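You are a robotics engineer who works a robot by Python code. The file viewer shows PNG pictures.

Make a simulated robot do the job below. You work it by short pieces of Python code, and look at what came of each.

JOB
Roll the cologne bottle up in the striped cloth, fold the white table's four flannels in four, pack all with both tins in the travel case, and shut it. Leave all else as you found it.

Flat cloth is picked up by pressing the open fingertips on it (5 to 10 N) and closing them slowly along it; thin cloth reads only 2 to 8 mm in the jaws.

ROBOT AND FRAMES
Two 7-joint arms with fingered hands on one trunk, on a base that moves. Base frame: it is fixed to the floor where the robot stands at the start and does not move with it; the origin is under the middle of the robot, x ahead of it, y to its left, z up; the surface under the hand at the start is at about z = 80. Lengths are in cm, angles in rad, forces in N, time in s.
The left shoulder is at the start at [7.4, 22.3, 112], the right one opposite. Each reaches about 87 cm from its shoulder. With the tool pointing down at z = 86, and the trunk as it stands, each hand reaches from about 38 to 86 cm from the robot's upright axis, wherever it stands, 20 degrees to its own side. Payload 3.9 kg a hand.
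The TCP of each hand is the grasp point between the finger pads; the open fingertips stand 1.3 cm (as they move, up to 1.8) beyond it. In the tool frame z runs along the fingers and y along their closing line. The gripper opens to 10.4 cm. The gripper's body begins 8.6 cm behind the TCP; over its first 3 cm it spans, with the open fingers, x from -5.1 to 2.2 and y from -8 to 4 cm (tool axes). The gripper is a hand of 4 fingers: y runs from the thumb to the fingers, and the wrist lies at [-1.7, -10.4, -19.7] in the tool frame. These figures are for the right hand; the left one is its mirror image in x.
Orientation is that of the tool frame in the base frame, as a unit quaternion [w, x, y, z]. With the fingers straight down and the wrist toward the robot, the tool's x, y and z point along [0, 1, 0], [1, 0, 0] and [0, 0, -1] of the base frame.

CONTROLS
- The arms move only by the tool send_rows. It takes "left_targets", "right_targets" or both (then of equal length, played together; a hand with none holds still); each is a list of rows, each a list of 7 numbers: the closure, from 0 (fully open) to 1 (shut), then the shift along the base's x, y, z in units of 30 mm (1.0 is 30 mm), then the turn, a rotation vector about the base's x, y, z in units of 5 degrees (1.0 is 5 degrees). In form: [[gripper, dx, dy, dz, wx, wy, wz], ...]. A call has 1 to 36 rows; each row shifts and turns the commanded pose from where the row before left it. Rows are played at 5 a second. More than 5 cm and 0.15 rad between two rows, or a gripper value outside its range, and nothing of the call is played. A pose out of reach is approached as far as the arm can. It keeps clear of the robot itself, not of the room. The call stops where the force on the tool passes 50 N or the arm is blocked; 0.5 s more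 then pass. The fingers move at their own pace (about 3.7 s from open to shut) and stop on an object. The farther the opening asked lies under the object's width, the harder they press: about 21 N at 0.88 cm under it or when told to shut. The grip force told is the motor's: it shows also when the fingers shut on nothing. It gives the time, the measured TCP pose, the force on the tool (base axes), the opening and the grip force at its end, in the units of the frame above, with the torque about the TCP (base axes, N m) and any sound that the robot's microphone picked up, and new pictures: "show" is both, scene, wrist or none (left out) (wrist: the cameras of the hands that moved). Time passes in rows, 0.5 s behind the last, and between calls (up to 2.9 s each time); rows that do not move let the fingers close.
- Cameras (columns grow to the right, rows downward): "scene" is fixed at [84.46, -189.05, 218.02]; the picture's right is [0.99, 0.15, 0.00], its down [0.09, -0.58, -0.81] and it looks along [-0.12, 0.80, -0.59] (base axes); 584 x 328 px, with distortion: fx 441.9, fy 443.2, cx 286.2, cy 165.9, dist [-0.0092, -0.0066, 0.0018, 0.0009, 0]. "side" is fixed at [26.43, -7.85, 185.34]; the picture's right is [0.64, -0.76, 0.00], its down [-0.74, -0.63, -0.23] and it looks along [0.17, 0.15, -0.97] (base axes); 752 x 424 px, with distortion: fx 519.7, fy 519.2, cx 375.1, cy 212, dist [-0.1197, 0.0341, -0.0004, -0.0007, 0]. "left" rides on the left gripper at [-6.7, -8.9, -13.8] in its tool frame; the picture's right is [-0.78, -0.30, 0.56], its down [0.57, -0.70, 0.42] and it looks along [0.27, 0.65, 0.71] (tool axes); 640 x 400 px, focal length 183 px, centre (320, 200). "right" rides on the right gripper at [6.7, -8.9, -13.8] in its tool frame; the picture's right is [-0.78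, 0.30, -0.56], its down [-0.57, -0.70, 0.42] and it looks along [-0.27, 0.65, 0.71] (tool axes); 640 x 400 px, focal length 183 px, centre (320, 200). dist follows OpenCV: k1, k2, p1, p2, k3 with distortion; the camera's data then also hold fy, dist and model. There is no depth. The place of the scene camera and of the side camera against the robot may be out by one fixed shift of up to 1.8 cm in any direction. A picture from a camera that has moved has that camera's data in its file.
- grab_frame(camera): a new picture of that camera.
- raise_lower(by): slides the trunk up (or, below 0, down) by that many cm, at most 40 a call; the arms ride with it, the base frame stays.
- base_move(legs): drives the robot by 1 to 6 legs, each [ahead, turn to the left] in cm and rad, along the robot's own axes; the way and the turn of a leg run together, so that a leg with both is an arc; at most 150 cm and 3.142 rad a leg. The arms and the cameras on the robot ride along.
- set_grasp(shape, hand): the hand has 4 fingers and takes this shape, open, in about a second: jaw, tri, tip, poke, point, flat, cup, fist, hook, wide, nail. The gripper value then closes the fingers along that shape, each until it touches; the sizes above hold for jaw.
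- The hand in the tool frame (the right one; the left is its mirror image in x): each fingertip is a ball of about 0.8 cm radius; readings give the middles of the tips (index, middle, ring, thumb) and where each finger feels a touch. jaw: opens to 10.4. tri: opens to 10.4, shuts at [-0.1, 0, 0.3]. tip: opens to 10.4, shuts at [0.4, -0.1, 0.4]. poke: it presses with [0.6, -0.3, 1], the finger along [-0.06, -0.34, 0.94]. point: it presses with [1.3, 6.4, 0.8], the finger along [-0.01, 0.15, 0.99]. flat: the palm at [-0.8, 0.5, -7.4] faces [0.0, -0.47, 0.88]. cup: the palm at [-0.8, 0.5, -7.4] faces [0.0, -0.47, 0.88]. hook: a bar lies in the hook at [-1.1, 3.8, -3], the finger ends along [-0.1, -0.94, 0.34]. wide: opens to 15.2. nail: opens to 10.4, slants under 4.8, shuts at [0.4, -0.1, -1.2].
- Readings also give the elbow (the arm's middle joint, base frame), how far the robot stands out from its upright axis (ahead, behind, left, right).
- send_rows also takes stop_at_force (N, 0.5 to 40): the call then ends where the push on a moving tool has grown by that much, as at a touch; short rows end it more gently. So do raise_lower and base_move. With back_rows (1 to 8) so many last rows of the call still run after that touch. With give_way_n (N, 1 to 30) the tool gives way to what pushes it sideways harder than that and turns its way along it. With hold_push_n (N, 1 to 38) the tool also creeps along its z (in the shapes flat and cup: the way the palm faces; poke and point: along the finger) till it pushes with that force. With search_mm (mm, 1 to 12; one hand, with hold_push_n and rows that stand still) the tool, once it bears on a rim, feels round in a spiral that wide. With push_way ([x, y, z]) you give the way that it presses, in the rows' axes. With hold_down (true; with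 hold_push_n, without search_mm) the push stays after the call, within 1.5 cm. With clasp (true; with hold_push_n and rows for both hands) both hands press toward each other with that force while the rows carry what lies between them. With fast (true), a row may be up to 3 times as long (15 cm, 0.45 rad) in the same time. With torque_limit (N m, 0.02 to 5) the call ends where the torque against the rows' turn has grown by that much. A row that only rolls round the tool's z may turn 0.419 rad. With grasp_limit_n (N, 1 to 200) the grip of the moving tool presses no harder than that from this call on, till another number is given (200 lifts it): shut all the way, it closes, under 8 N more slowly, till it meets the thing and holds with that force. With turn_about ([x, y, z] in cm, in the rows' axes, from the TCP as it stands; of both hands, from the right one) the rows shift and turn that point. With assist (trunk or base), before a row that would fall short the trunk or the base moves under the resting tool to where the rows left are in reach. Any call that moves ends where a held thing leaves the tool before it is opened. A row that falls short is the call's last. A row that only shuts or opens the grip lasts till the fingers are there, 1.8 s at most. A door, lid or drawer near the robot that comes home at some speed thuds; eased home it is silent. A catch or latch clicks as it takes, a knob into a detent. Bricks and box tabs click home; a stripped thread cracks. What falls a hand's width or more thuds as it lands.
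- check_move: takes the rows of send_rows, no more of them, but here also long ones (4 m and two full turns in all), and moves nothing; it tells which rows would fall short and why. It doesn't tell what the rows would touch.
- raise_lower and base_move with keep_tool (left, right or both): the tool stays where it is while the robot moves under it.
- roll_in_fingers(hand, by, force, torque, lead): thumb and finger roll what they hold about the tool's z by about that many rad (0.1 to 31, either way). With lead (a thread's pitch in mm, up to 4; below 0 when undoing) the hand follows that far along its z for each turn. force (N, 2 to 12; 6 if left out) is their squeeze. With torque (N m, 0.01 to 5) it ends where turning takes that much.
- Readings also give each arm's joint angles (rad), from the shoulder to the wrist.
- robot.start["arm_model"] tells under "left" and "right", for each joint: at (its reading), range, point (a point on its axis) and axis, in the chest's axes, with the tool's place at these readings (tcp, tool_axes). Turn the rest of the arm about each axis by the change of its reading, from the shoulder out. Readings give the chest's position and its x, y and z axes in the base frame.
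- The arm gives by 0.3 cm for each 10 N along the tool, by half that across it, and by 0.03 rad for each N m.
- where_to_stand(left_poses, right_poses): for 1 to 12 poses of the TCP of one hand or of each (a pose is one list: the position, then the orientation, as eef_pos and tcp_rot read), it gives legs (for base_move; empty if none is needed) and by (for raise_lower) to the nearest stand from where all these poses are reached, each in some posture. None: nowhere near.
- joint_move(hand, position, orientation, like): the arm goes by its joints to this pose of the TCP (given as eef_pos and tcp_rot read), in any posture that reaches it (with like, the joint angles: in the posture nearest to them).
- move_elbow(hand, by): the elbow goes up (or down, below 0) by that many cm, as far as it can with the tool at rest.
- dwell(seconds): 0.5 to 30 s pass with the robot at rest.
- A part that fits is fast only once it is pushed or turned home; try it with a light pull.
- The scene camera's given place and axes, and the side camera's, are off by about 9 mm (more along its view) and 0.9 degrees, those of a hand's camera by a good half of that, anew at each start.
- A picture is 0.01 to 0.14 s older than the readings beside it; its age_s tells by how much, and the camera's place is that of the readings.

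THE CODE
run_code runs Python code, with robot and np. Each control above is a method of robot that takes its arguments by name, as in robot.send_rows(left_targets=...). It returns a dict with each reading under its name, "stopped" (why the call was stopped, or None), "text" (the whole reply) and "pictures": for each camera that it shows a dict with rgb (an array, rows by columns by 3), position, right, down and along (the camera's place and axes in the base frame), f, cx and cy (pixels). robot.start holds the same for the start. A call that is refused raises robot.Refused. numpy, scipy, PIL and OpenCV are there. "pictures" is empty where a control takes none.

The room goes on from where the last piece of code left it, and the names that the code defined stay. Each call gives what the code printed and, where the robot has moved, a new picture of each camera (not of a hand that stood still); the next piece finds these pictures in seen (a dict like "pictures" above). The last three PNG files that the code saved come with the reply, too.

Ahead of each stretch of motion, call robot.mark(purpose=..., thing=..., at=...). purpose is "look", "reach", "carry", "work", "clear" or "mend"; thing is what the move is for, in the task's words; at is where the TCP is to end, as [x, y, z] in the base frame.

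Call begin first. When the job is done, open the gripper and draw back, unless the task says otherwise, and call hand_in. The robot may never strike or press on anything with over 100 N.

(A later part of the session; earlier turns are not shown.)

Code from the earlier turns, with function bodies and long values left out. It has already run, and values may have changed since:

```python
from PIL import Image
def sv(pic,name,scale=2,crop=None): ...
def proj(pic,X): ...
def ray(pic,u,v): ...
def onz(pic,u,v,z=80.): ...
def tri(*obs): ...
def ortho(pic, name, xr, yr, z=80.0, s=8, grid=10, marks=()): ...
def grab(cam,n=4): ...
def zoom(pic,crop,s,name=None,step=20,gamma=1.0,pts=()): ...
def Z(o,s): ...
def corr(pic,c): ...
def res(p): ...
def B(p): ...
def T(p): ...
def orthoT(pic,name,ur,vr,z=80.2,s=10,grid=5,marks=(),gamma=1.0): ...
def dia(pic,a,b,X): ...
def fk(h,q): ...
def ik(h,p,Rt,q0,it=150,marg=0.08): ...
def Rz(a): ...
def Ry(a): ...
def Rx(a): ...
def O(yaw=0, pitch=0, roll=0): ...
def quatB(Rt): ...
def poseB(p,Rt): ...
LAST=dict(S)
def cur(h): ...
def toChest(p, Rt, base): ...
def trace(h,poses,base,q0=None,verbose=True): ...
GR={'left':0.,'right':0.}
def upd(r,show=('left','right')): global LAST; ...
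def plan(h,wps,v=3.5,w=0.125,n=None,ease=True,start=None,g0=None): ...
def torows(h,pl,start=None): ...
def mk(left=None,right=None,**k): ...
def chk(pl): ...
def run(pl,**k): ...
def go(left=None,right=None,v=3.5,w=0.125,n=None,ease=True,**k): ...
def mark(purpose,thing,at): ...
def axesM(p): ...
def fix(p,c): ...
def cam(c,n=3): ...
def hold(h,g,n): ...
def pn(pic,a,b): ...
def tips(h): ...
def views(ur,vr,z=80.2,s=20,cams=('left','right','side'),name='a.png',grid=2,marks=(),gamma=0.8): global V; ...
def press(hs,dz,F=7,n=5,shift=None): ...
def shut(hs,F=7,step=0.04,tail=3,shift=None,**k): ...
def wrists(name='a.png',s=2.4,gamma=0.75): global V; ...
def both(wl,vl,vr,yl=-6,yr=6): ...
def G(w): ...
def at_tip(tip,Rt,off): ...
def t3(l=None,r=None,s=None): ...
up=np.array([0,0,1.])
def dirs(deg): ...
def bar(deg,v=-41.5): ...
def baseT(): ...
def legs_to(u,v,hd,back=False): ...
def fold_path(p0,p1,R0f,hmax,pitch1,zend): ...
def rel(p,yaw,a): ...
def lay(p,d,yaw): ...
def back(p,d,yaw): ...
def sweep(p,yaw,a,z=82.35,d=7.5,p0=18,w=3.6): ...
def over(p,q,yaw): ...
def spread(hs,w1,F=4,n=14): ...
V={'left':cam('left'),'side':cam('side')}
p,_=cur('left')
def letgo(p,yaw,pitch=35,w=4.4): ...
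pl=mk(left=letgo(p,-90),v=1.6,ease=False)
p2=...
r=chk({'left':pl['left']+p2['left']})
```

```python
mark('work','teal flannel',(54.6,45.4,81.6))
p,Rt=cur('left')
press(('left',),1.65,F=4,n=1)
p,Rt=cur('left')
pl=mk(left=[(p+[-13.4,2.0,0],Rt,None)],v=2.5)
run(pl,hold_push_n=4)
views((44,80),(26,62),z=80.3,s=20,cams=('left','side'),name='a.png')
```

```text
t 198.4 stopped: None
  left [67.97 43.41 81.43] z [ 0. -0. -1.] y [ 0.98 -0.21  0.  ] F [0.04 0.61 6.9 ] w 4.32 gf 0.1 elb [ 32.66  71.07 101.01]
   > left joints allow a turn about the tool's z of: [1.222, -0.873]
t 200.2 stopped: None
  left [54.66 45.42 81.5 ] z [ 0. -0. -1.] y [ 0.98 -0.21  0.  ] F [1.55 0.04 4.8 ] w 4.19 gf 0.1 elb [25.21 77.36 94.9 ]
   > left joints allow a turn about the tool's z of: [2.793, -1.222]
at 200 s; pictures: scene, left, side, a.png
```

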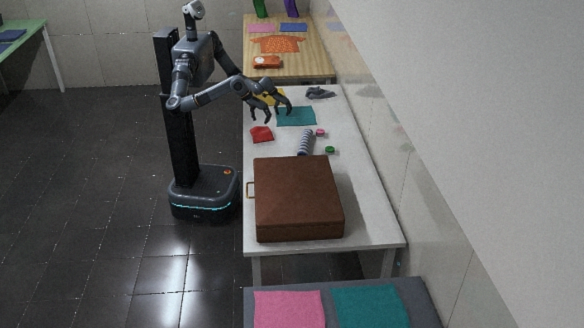

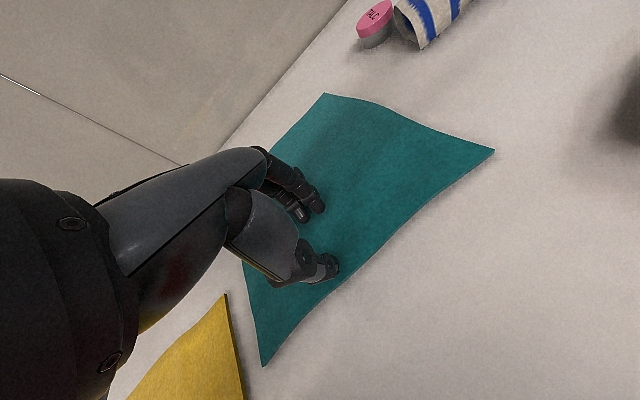

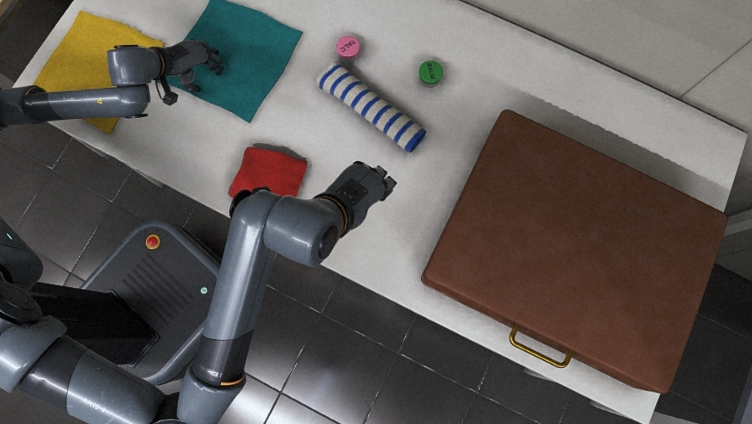

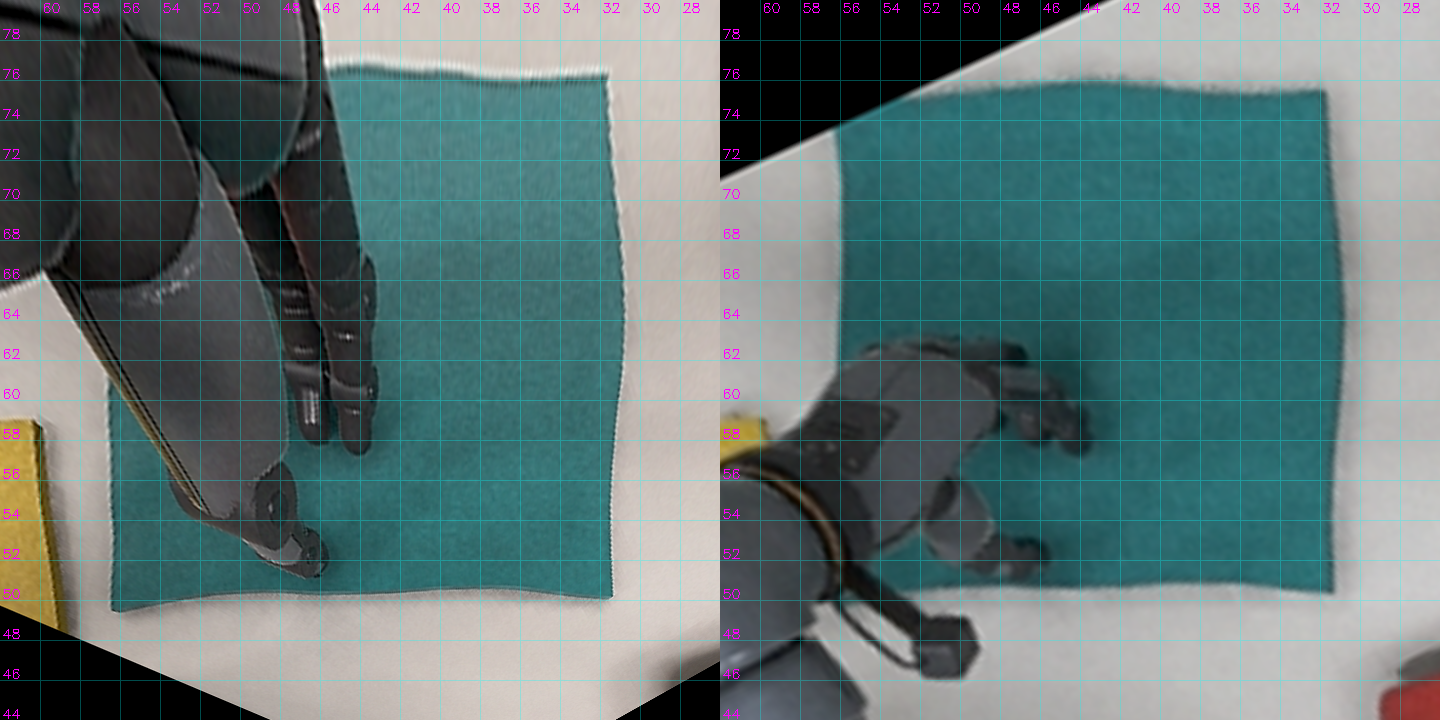

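```python
pL,_=cur('left');pR,_=cur('right')
WL=[(pL+[0.5,0.5,2.5],O(-12),G(4.6)),((60,51,85.5),O(-9),G(5)),((62.9,52.7,83.2),O(-7),G(5))]
WR=[((50,17,97),O(-2),G(4.6)),((61,32,88),O(6),G(5)),((63.0,34.7,83.2),O(7),G(5))]
pl=mk(left=WL,right=WR,v=3.8)
r=chk(pl)
# preview of the lay-down
def liftlay(p,yaw,uend,hz=94):
    p=np.array(p,float);f=lambda u,z:np.array([u,p[1],z])
    return [(f(p[0],87),O(yaw,2),1),(f(p[0]-1.5,hz-1),O(yaw,12),1),(f(uend+13,hz),O(yaw,24),1),(f(uend+10.5,90),O(yaw,30),1),(f(uend+7,86.5),O(yaw,33),1),(f(uend+2.5,83.6),O(yaw,33),1),(f(uend,82.5),O(yaw,33),1)]
p2={h:plan(h,liftlay(w[-1][0],y,46),start=w[-1][:2],g0=1,n=12) for h,w,y in(('left',WL,-7),('right',WR,7))}
m=min(len(x) for x in p2.values())
print({h:len(x) for h,x in p2.items()})
r2=chk({h:pl[h]+p2[h][:m] for h in pl})
```

```text
16 rows: every row is in reach
left fingertips at the last pose, as now bent (base frame): [[51.8, 65.3, 82.5], [51.6, 67.3, 82.5], [51.5, 69.4, 82.9], [45.8, 65.5, 82.7]]
right fingertips at the last pose, as now bent (base frame): [[55.8, 50.3, 82.8], [56.5, 48.4, 82.8], [57.3, 46.5, 83.2], [50.4, 47.3, 83.0]]
{'left': 12, 'right': 12}
28 rows: every row is in reach
left fingertips at the last pose, as now bent (base frame): [[35.2, 61.4, 83.5], [34.9, 63.4, 83.5], [34.6, 65.4, 83.9], [30.0, 61.7, 80.3]]
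right fingertips at the last pose, as now bent (base frame): [[39.0, 46.3, 83.8], [39.7, 44.4, 83.8], [40.3, 42.4, 84.2], [34.4, 43.6, 80.6]]
at 200 s; pictures: scene, side
```

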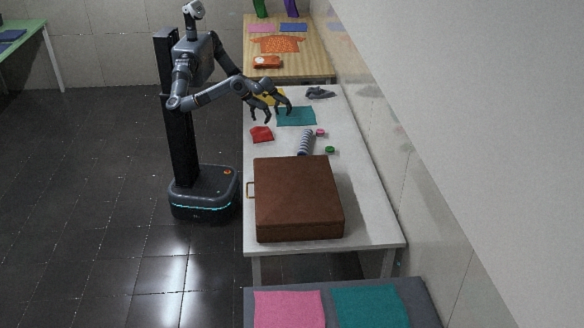

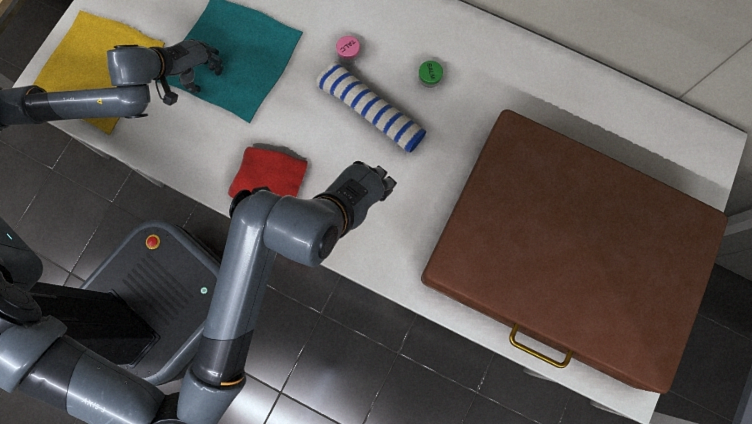

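```python
mark('reach','teal flannel',pl['left'][-1][0])
run(pl)
views((44,80),(26,62),z=80.3,s=20,cams=('left','right'),name='a.png',marks=[tuple(t[:2]) for h in('left','right') for t in tips(h)])
print(cur('left')[0],cur('right')[0])
FL=[T(LAST[h+'_contact_force']) for h in('left','right')]
if max(np.linalg.norm(f) for f in FL)<2:
    mark('work','teal flannel',(62.9,52.7,81.4))
    press(('left','right'),1.7,F=7,n=1)
    shut(('left','right'),F=7,step=0.045)
    wrists('b.png')
```

```text
t 203.9 stopped: None
  left [62.83 52.78 82.99] z [ 0.  0. -1.] y [ 0.99 -0.12  0.  ] F [ 0.33  0.54 -0.1 ] w 4.83 gf 0.0 elb [27.85 79.41 96.8 ]
  right [63.09 34.73 83.13] z [-0.01  0.   -1.  ] y [ 0.99  0.12 -0.01] F [-0.29  0.07  0.3 ] w 4.9 gf 0.0 elb [ 20.15  19.76 102.2 ]
   > left joints allow a turn about the tool's z of: [2.094, -0.698]
   > right joints allow a turn about the tool's z of: [0.524, -1.222]
[62.83 52.78 82.99] [63.09 34.73 83.13]
t 205.0 stopped: None
  left [62.81 52.77 81.39] z [ 0.01  0.   -1.  ] y [ 0.99 -0.12  0.01] F [ 0.47  1.53 11.7 ] w 4.96 gf 0.1 elb [27.51 79.18 96.5 ]
  right [63.03 34.76 81.36] z [ 0.01 -0.   -1.  ] y [0.99 0.12 0.01] F [ 0.79 -1.01  9.5 ] w 4.9 gf 0.0 elb [ 19.86  20.36 101.71]
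   > left joints allow a turn about the tool's z of: [2.094, -0.698]
   > right joints allow a turn about the tool's z of: [0.524, -1.047]
t 208.5 stopped: None
  left [62.85 52.64 81.33] z [ 0.01 -0.   -1.  ] y [ 0.99 -0.12  0.01] F [ 1.54 -1.29  7.4 ] w 1.06 gf 21.6 elb [27.39 79.22 96.49]
  right [63.04 34.85 81.55] z [ 0.  0. -1.] y [0.99 0.13 0.  ] F [-0.2   0.46  8.3 ] w 0.83 gf 20.6 elb [ 19.95  20.32 101.69]
   > left_mean force: [1.38, -0.64, 6.92]
   > right_mean force: [0.25, 1.09, 7.63]
   > left joints allow a turn about the tool's z of: [2.094, -0.698]
   > right joints allow a turn about the tool's z of: [0.524, -1.047]
at 208 s; pictures: scene, right, left, side, a.png, b.png
```

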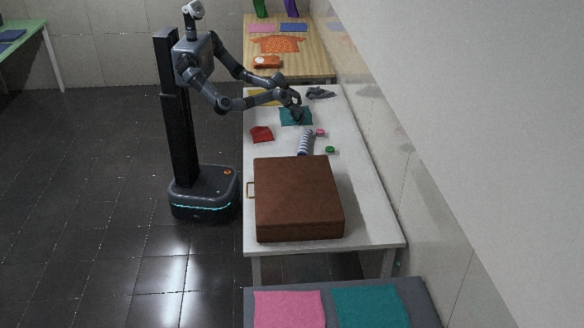

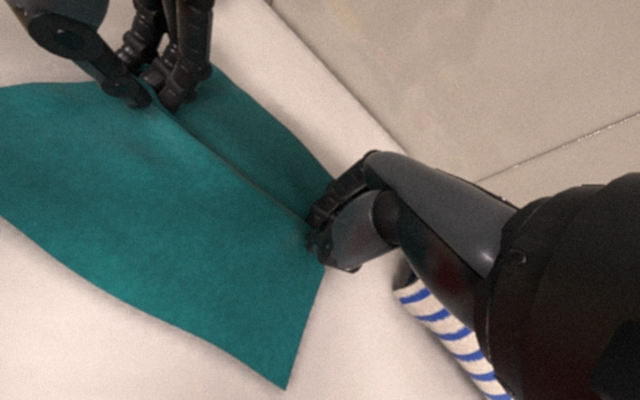

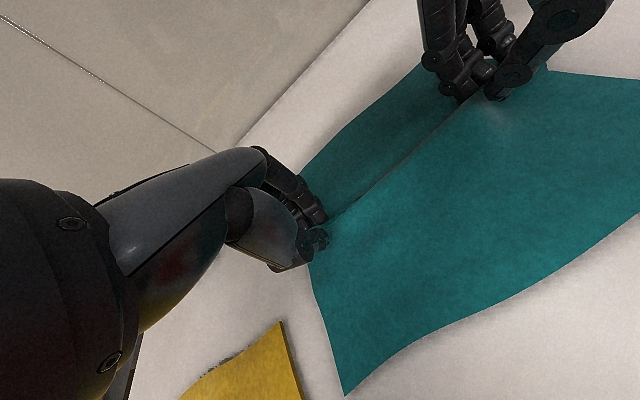

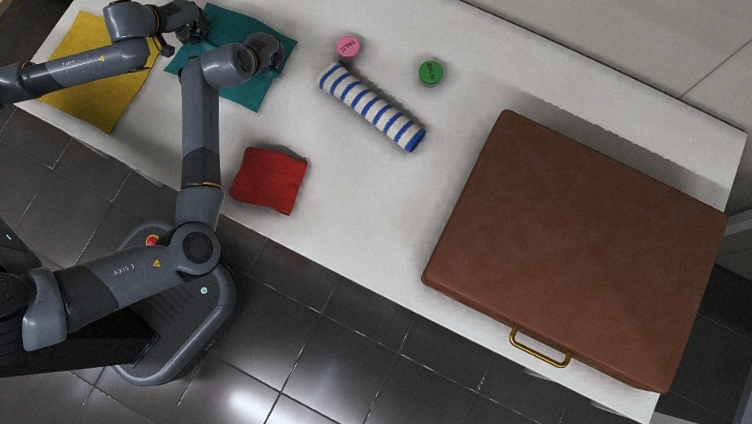

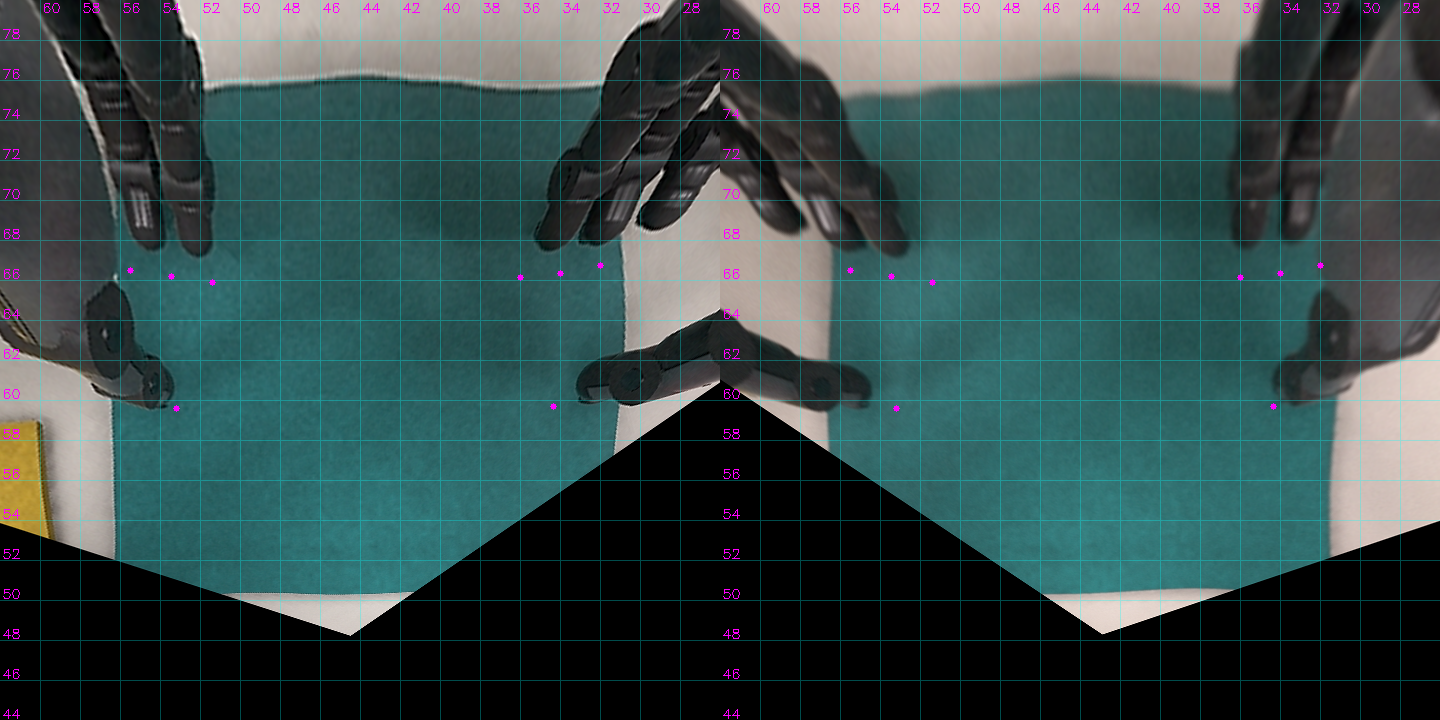

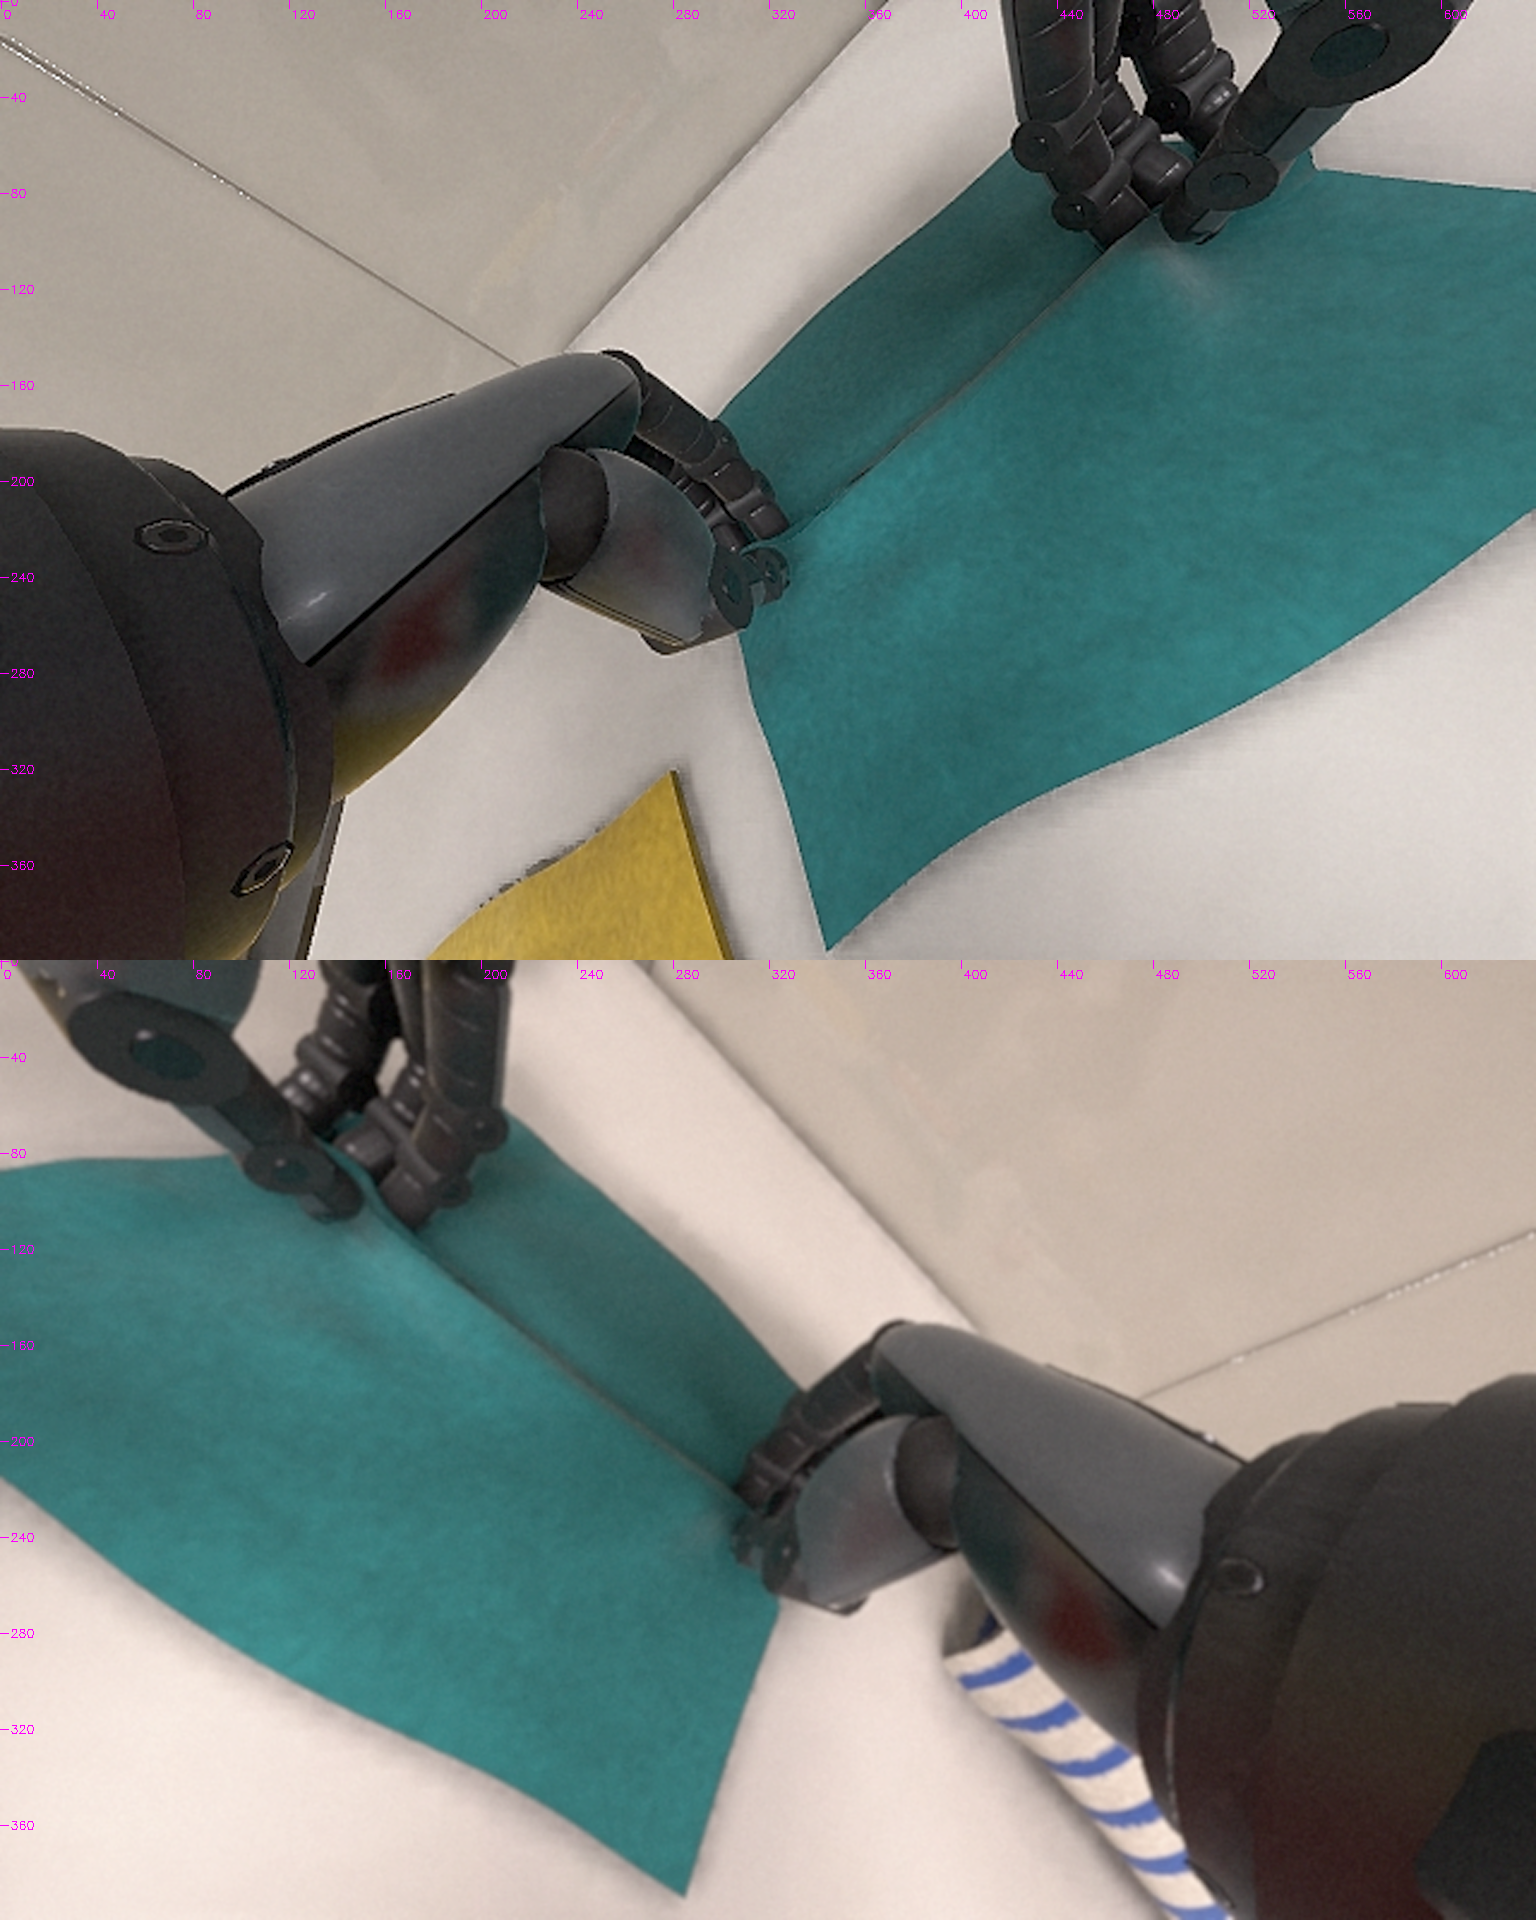

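```python
views((44,80),(26,62),z=80.3,s=18,cams=('left','right','side'),name='a.png',marks=[tuple(t[:2]) for h in('left','right') for t in tips(h)])
Image.fromarray(np.hstack([zoom(V['left'],(420,20,580,140),6,None,20,0.55),zoom(V['right'],(60,20,220,140),6,None,20,0.55)])).save('b.png')
print(tips('left'),tips('right'));print(LAST['text'])
```

```text
[[64.1  51.72 81.06]
 [64.3  53.66 81.06]
 [64.14 55.49 81.36]
 [62.28 52.59 81.36]] [[64.08 35.75 81.23]
 [64.39 33.91 81.24]
 [64.15 31.9  81.57]
 [62.39 34.8  81.44]]
time_s: 208.5
left_eef_pos: [48.94, 65.77, 81.33]
left_tcp_rot: [0.003, 0.667, 0.745, 0.003]
left_contact_force: [1.8, -0.9, 7.4]
left_mean force: [1.38, -0.64, 6.92]
left_torque: [-0.05, -0.05, -0.02]
left_grip_width: 1.06
left_grasp_force: 21.6
left_shape: jaw
left_fingertips: [[-0.76, 1.35, 0.28], [1.19, 1.31, 0.28], [2.99, 0.93, -0.02], [-0.12, -0.56, -0.03]]
left_joint angles: [0.459, 0.377, -0.634, 1.555, 0.084, -1.251, 0.885]
left_elbow: [8.29, 83.41, 96.49]
right_eef_pos: [53.25, 48.51, 81.55]
right_tcp_rot: [-0.001, 0.569, 0.822, 0.002]
right_contact_force: [-0.3, 0.4, 8.3]
right_mean force: [0.25, 1.09, 7.63]
right_torque: [0.08, 0.01, 0.0]
right_grip_width: 0.83
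right_grasp_force: 20.6
right_shape: jaw
right_fingertips: [[0.76, 1.14, 0.33], [-1.1, 1.22, 0.31], [-3.06, 0.73, -0.03], [0.03, -0.65, 0.11]]
right_joint angles: [0.749, 0.41, -0.846, 1.319, 0.51, -0.977, 0.541]
right_elbow: [14.7, 24.39, 101.69]
left joints allow a turn about the tool's z of: [2.094, -0.698]
right joints allow a turn about the tool's z of: [0.524, -1.047]
trunk travel left (down, up): [-65.3, 28.7]
robot x, y, heading: [-14.73, 53.88, -0.006]
stands out: [74.0, 24.0, 38.0, 37.0]
chest position: [-14.96, 53.48, 119.94]
chest axes: [[1.0, -0.0059, 0.0019], [0.0059, 1.0, 0.0002], [-0.0019, -0.0002, 1.0]]
at 208 s; pictures: a.png, b.png
```

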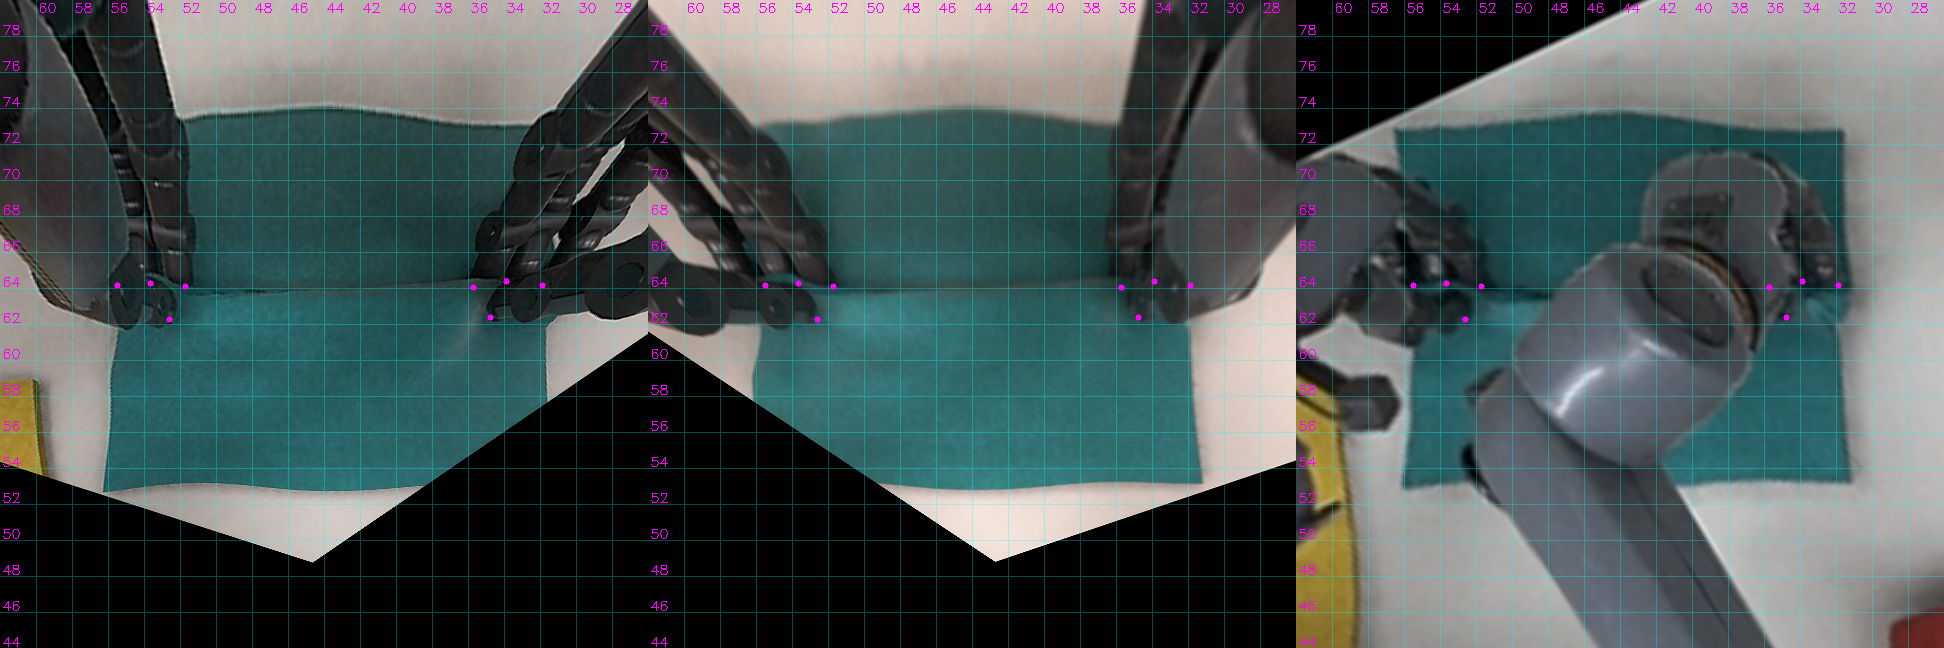

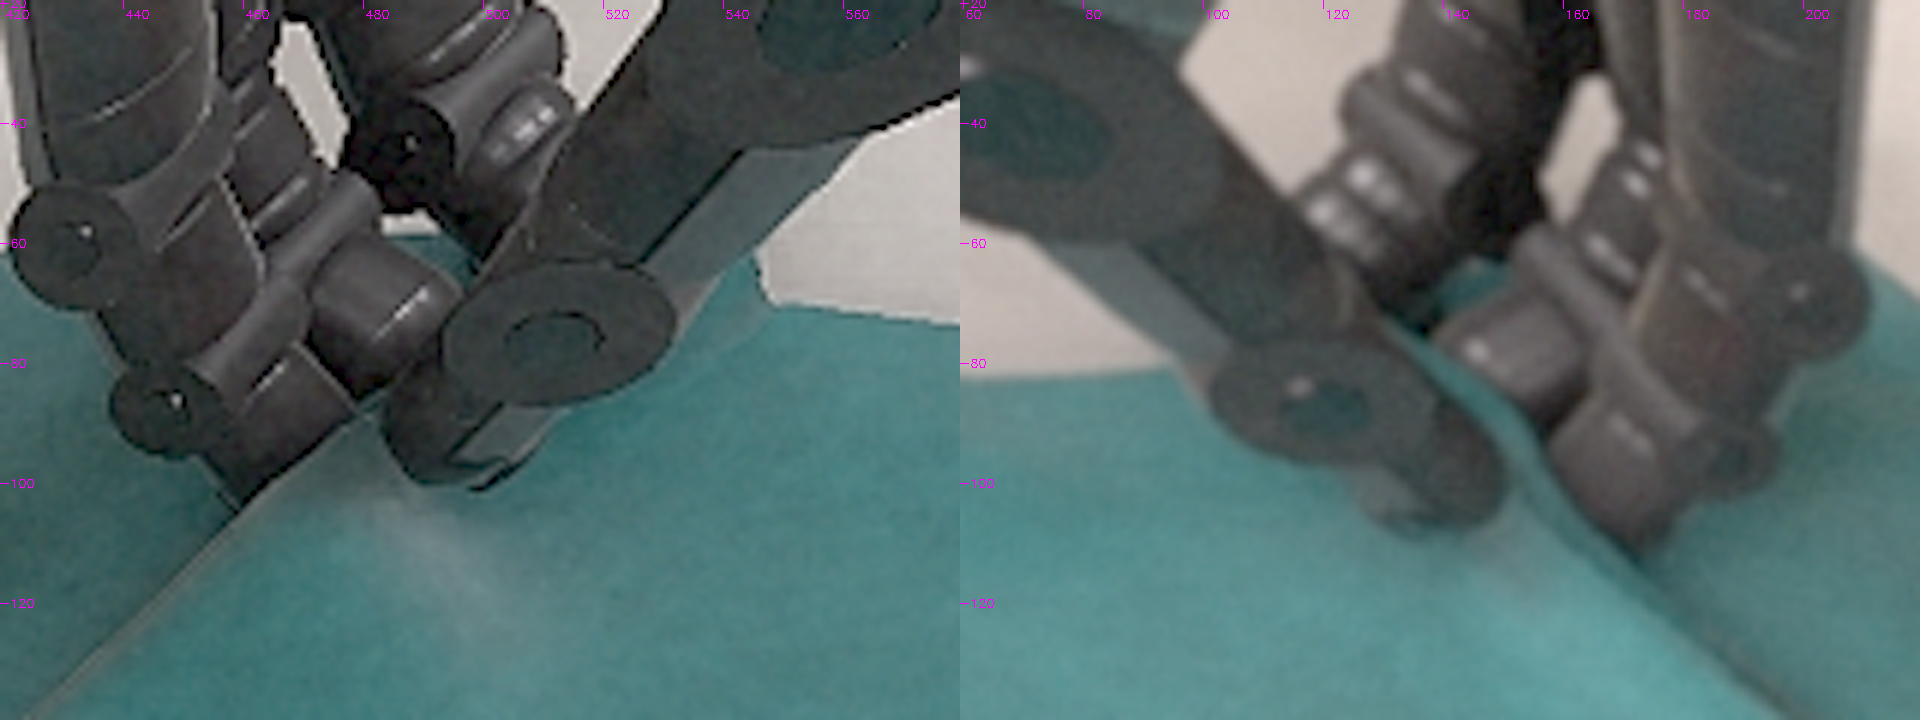

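```python
mark('mend','teal flannel',(62.9,52.7,81.4))
def jaws(hs,w1,n,F,tail=1):
    pl={}
    for h in hs:
        p,Rt=cur(h);g0=min(GR[h],G(LAST[h+'_grip_width']))
        pl[h]=[(p,Rt,g0+(G(w1)-g0)*(i+1)/n) for i in range(n)];pl[h]+=[pl[h][-1]]*tail
    return run(pl,hold_push_n=F)
jaws(('left','right'),7.6,12,4)
views((44,80),(26,62),z=80.3,s=18,cams=('left','right','side'),name='a.png',marks=[tuple(t[:2]) for h in('left','right') for t in tips(h)])
print(tips('left'),tips('right'))
```

```text
t 212.2 stopped: None
  left [62.81 52.78 81.44] z [ 0.  0. -1.] y [ 0.99 -0.12  0.  ] F [-0.25  0.26  5.8 ] w 7.39 gf 10.8 elb [27.39 79.22 96.49]
  right [63.03 34.73 81.46] z [ 0.  0. -1.] y [0.99 0.12 0.  ] F [-0.14 -0.17  4.9 ] w 6.72 gf 8.2 elb [ 19.91  20.25 101.7 ]
   > left_mean force: [-0.33, 0.11, 4.74]
   > right_mean force: [-0.62, -0.15, 4.27]
   > left joints allow a turn about the tool's z of: [2.094, -0.698]
   > right joints allow a turn about the tool's z of: [0.524, -1.047]
[[66.84 51.19 80.94]
 [67.37 53.33 81.01]
 [67.42 55.54 81.45]
 [58.83 53.3  81.03]] [[67.14 36.36 80.95]
 [67.52 34.3  81.13]
 [67.65 31.92 81.41]
 [59.53 34.31 81.02]]
at 213 s; pictures: scene, right, left, side, a.png
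```

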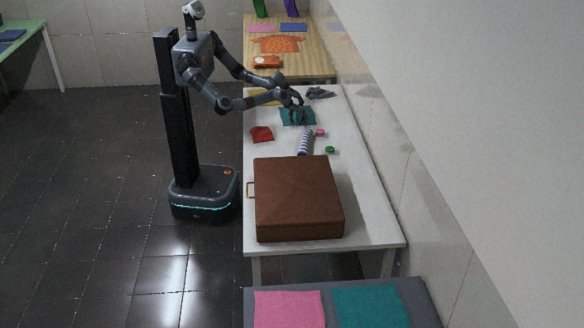

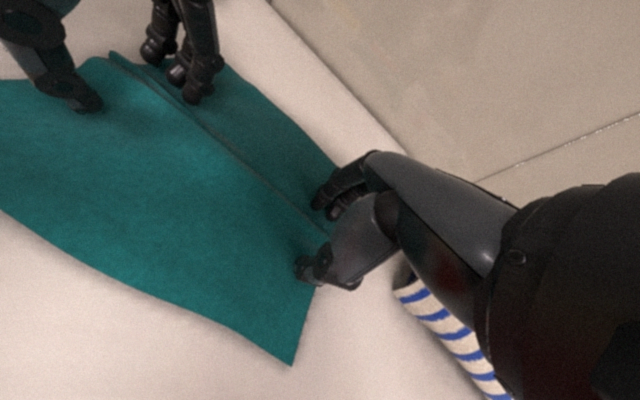

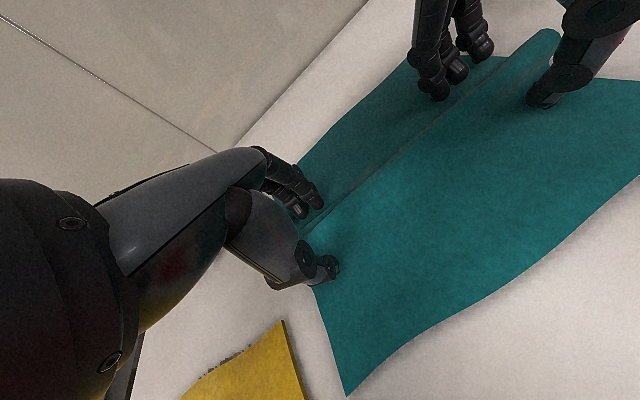

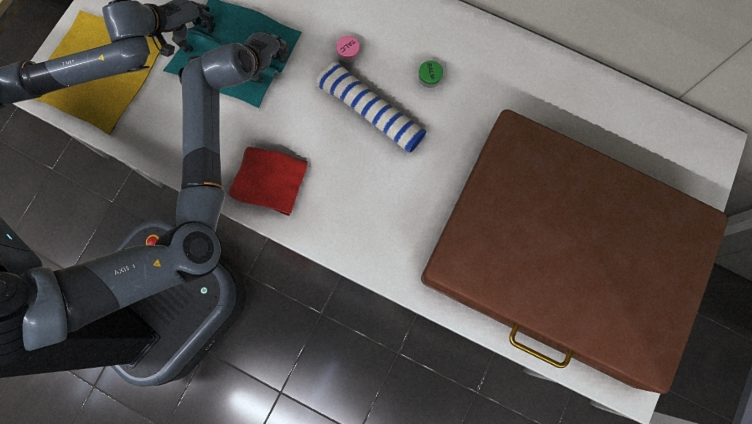

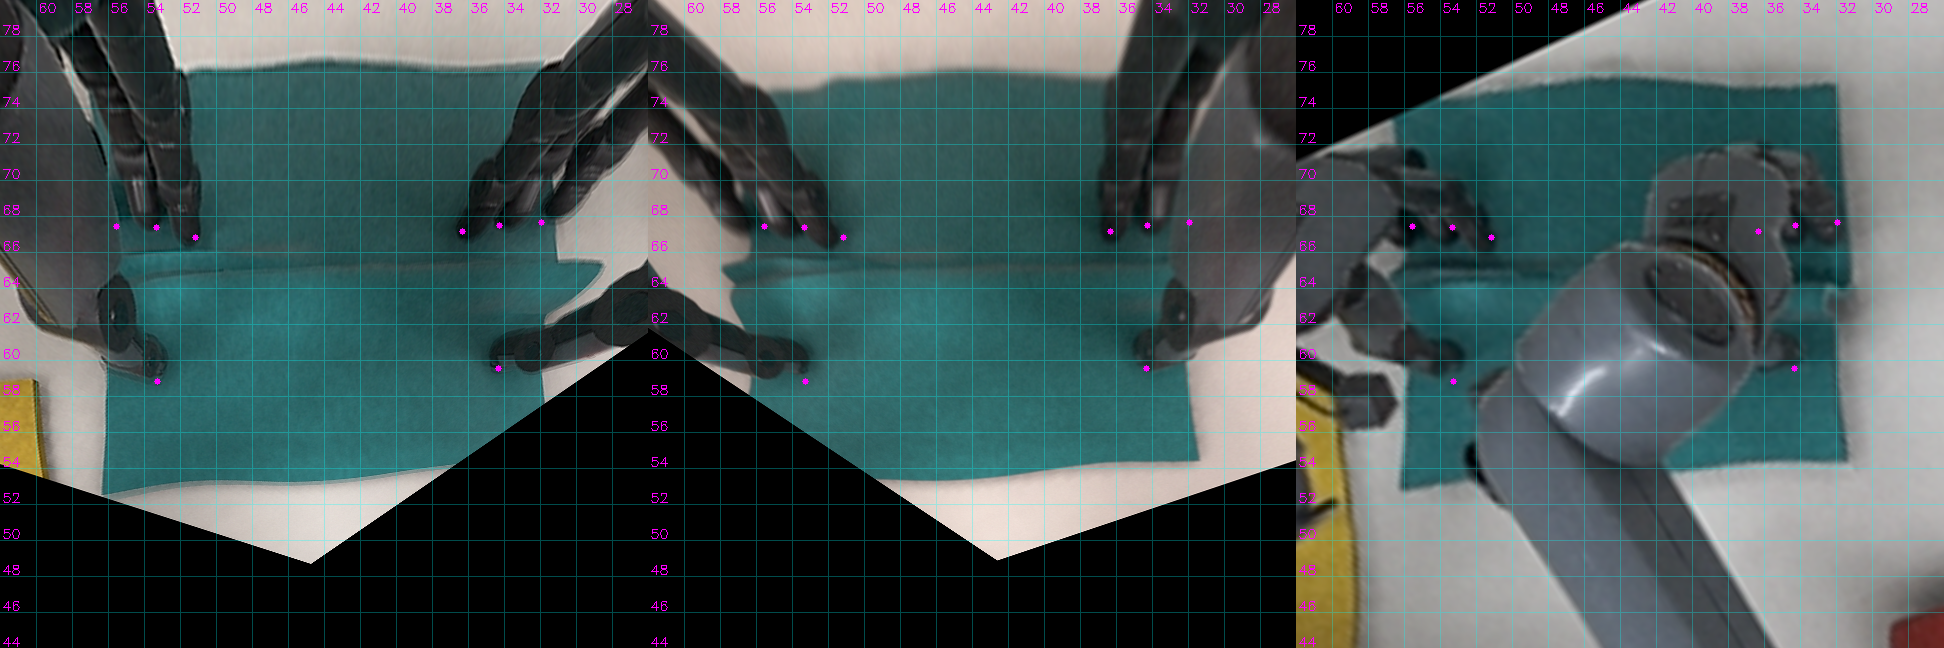

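```python
V={c:cam(c,6) for c in('left','right')}
Image.fromarray(np.vstack([zoom(V['left'],(280,0,600,280),4.2,None,20,0.5)])).save('a.png')
Image.fromarray(np.vstack([zoom(V['right'],(60,10,380,290),4.2,None,20,0.5)])).save('b.png')
S=cam('side',6);sc=cam('scene',6)
Image.fromarray(np.hstack([zoom(S,(150,0,310,120),6,None,20,0.6),zoom(sc,(270,95,330,140),16,None,20,0.6)])).save('c.png')
print(LAST['text'])
```

```text
time_s: 212.2
left_eef_pos: [48.87, 65.9, 81.44]
left_tcp_rot: [0.001, 0.667, 0.745, 0.002]
left_contact_force: [-0.3, 0.2, 5.8]
left_mean force: [-0.33, 0.11, 4.74]
left_torque: [-0.07, 0.06, -0.03]
left_grip_width: 7.39
left_grasp_force: 10.8
left_shape: jaw
left_fingertips: [[-1.08, 4.19, 0.52], [1.11, 4.45, 0.45], [3.31, 4.23, 0.01], [0.02, -4.02, 0.39]]
left_joint angles: [0.459, 0.379, -0.63, 1.562, 0.087, -1.26, 0.881]
left_elbow: [8.29, 83.41, 96.49]
right_eef_pos: [53.27, 48.39, 81.46]
right_tcp_rot: [0.0, 0.57, 0.822, 0.0]
right_contact_force: [-0.1, -0.2, 4.9]
right_mean force: [-0.62, -0.15, 4.27]
right_torque: [0.06, -0.05, -0.02]
right_grip_width: 6.72
right_grasp_force: 8.2
right_shape: jaw
right_fingertips: [[1.11, 4.28, 0.51], [-0.98, 4.4, 0.33], [-3.36, 4.23, 0.05], [0.02, -3.53, 0.44]]
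right_joint angles: [0.749, 0.412, -0.846, 1.319, 0.51, -0.979, 0.539]
right_elbow: [14.68, 24.31, 101.7]
left joints allow a turn about the tool's z of: [2.094, -0.698]
right joints allow a turn about the tool's z of: [0.524, -1.047]
trunk travel left (down, up): [-65.3, 28.7]
robot x, y, heading: [-14.73, 53.88, -0.006]
stands out: [76.0, 24.0, 38.0, 37.0]
chest position: [-14.85, 53.47, 119.92]
chest axes: [[1.0, -0.0059, 0.0012], [0.0059, 1.0, 0.0001], [-0.0012, -0.0001, 1.0]]
at 213 s; pictures: a.png, b.png, c.png
```

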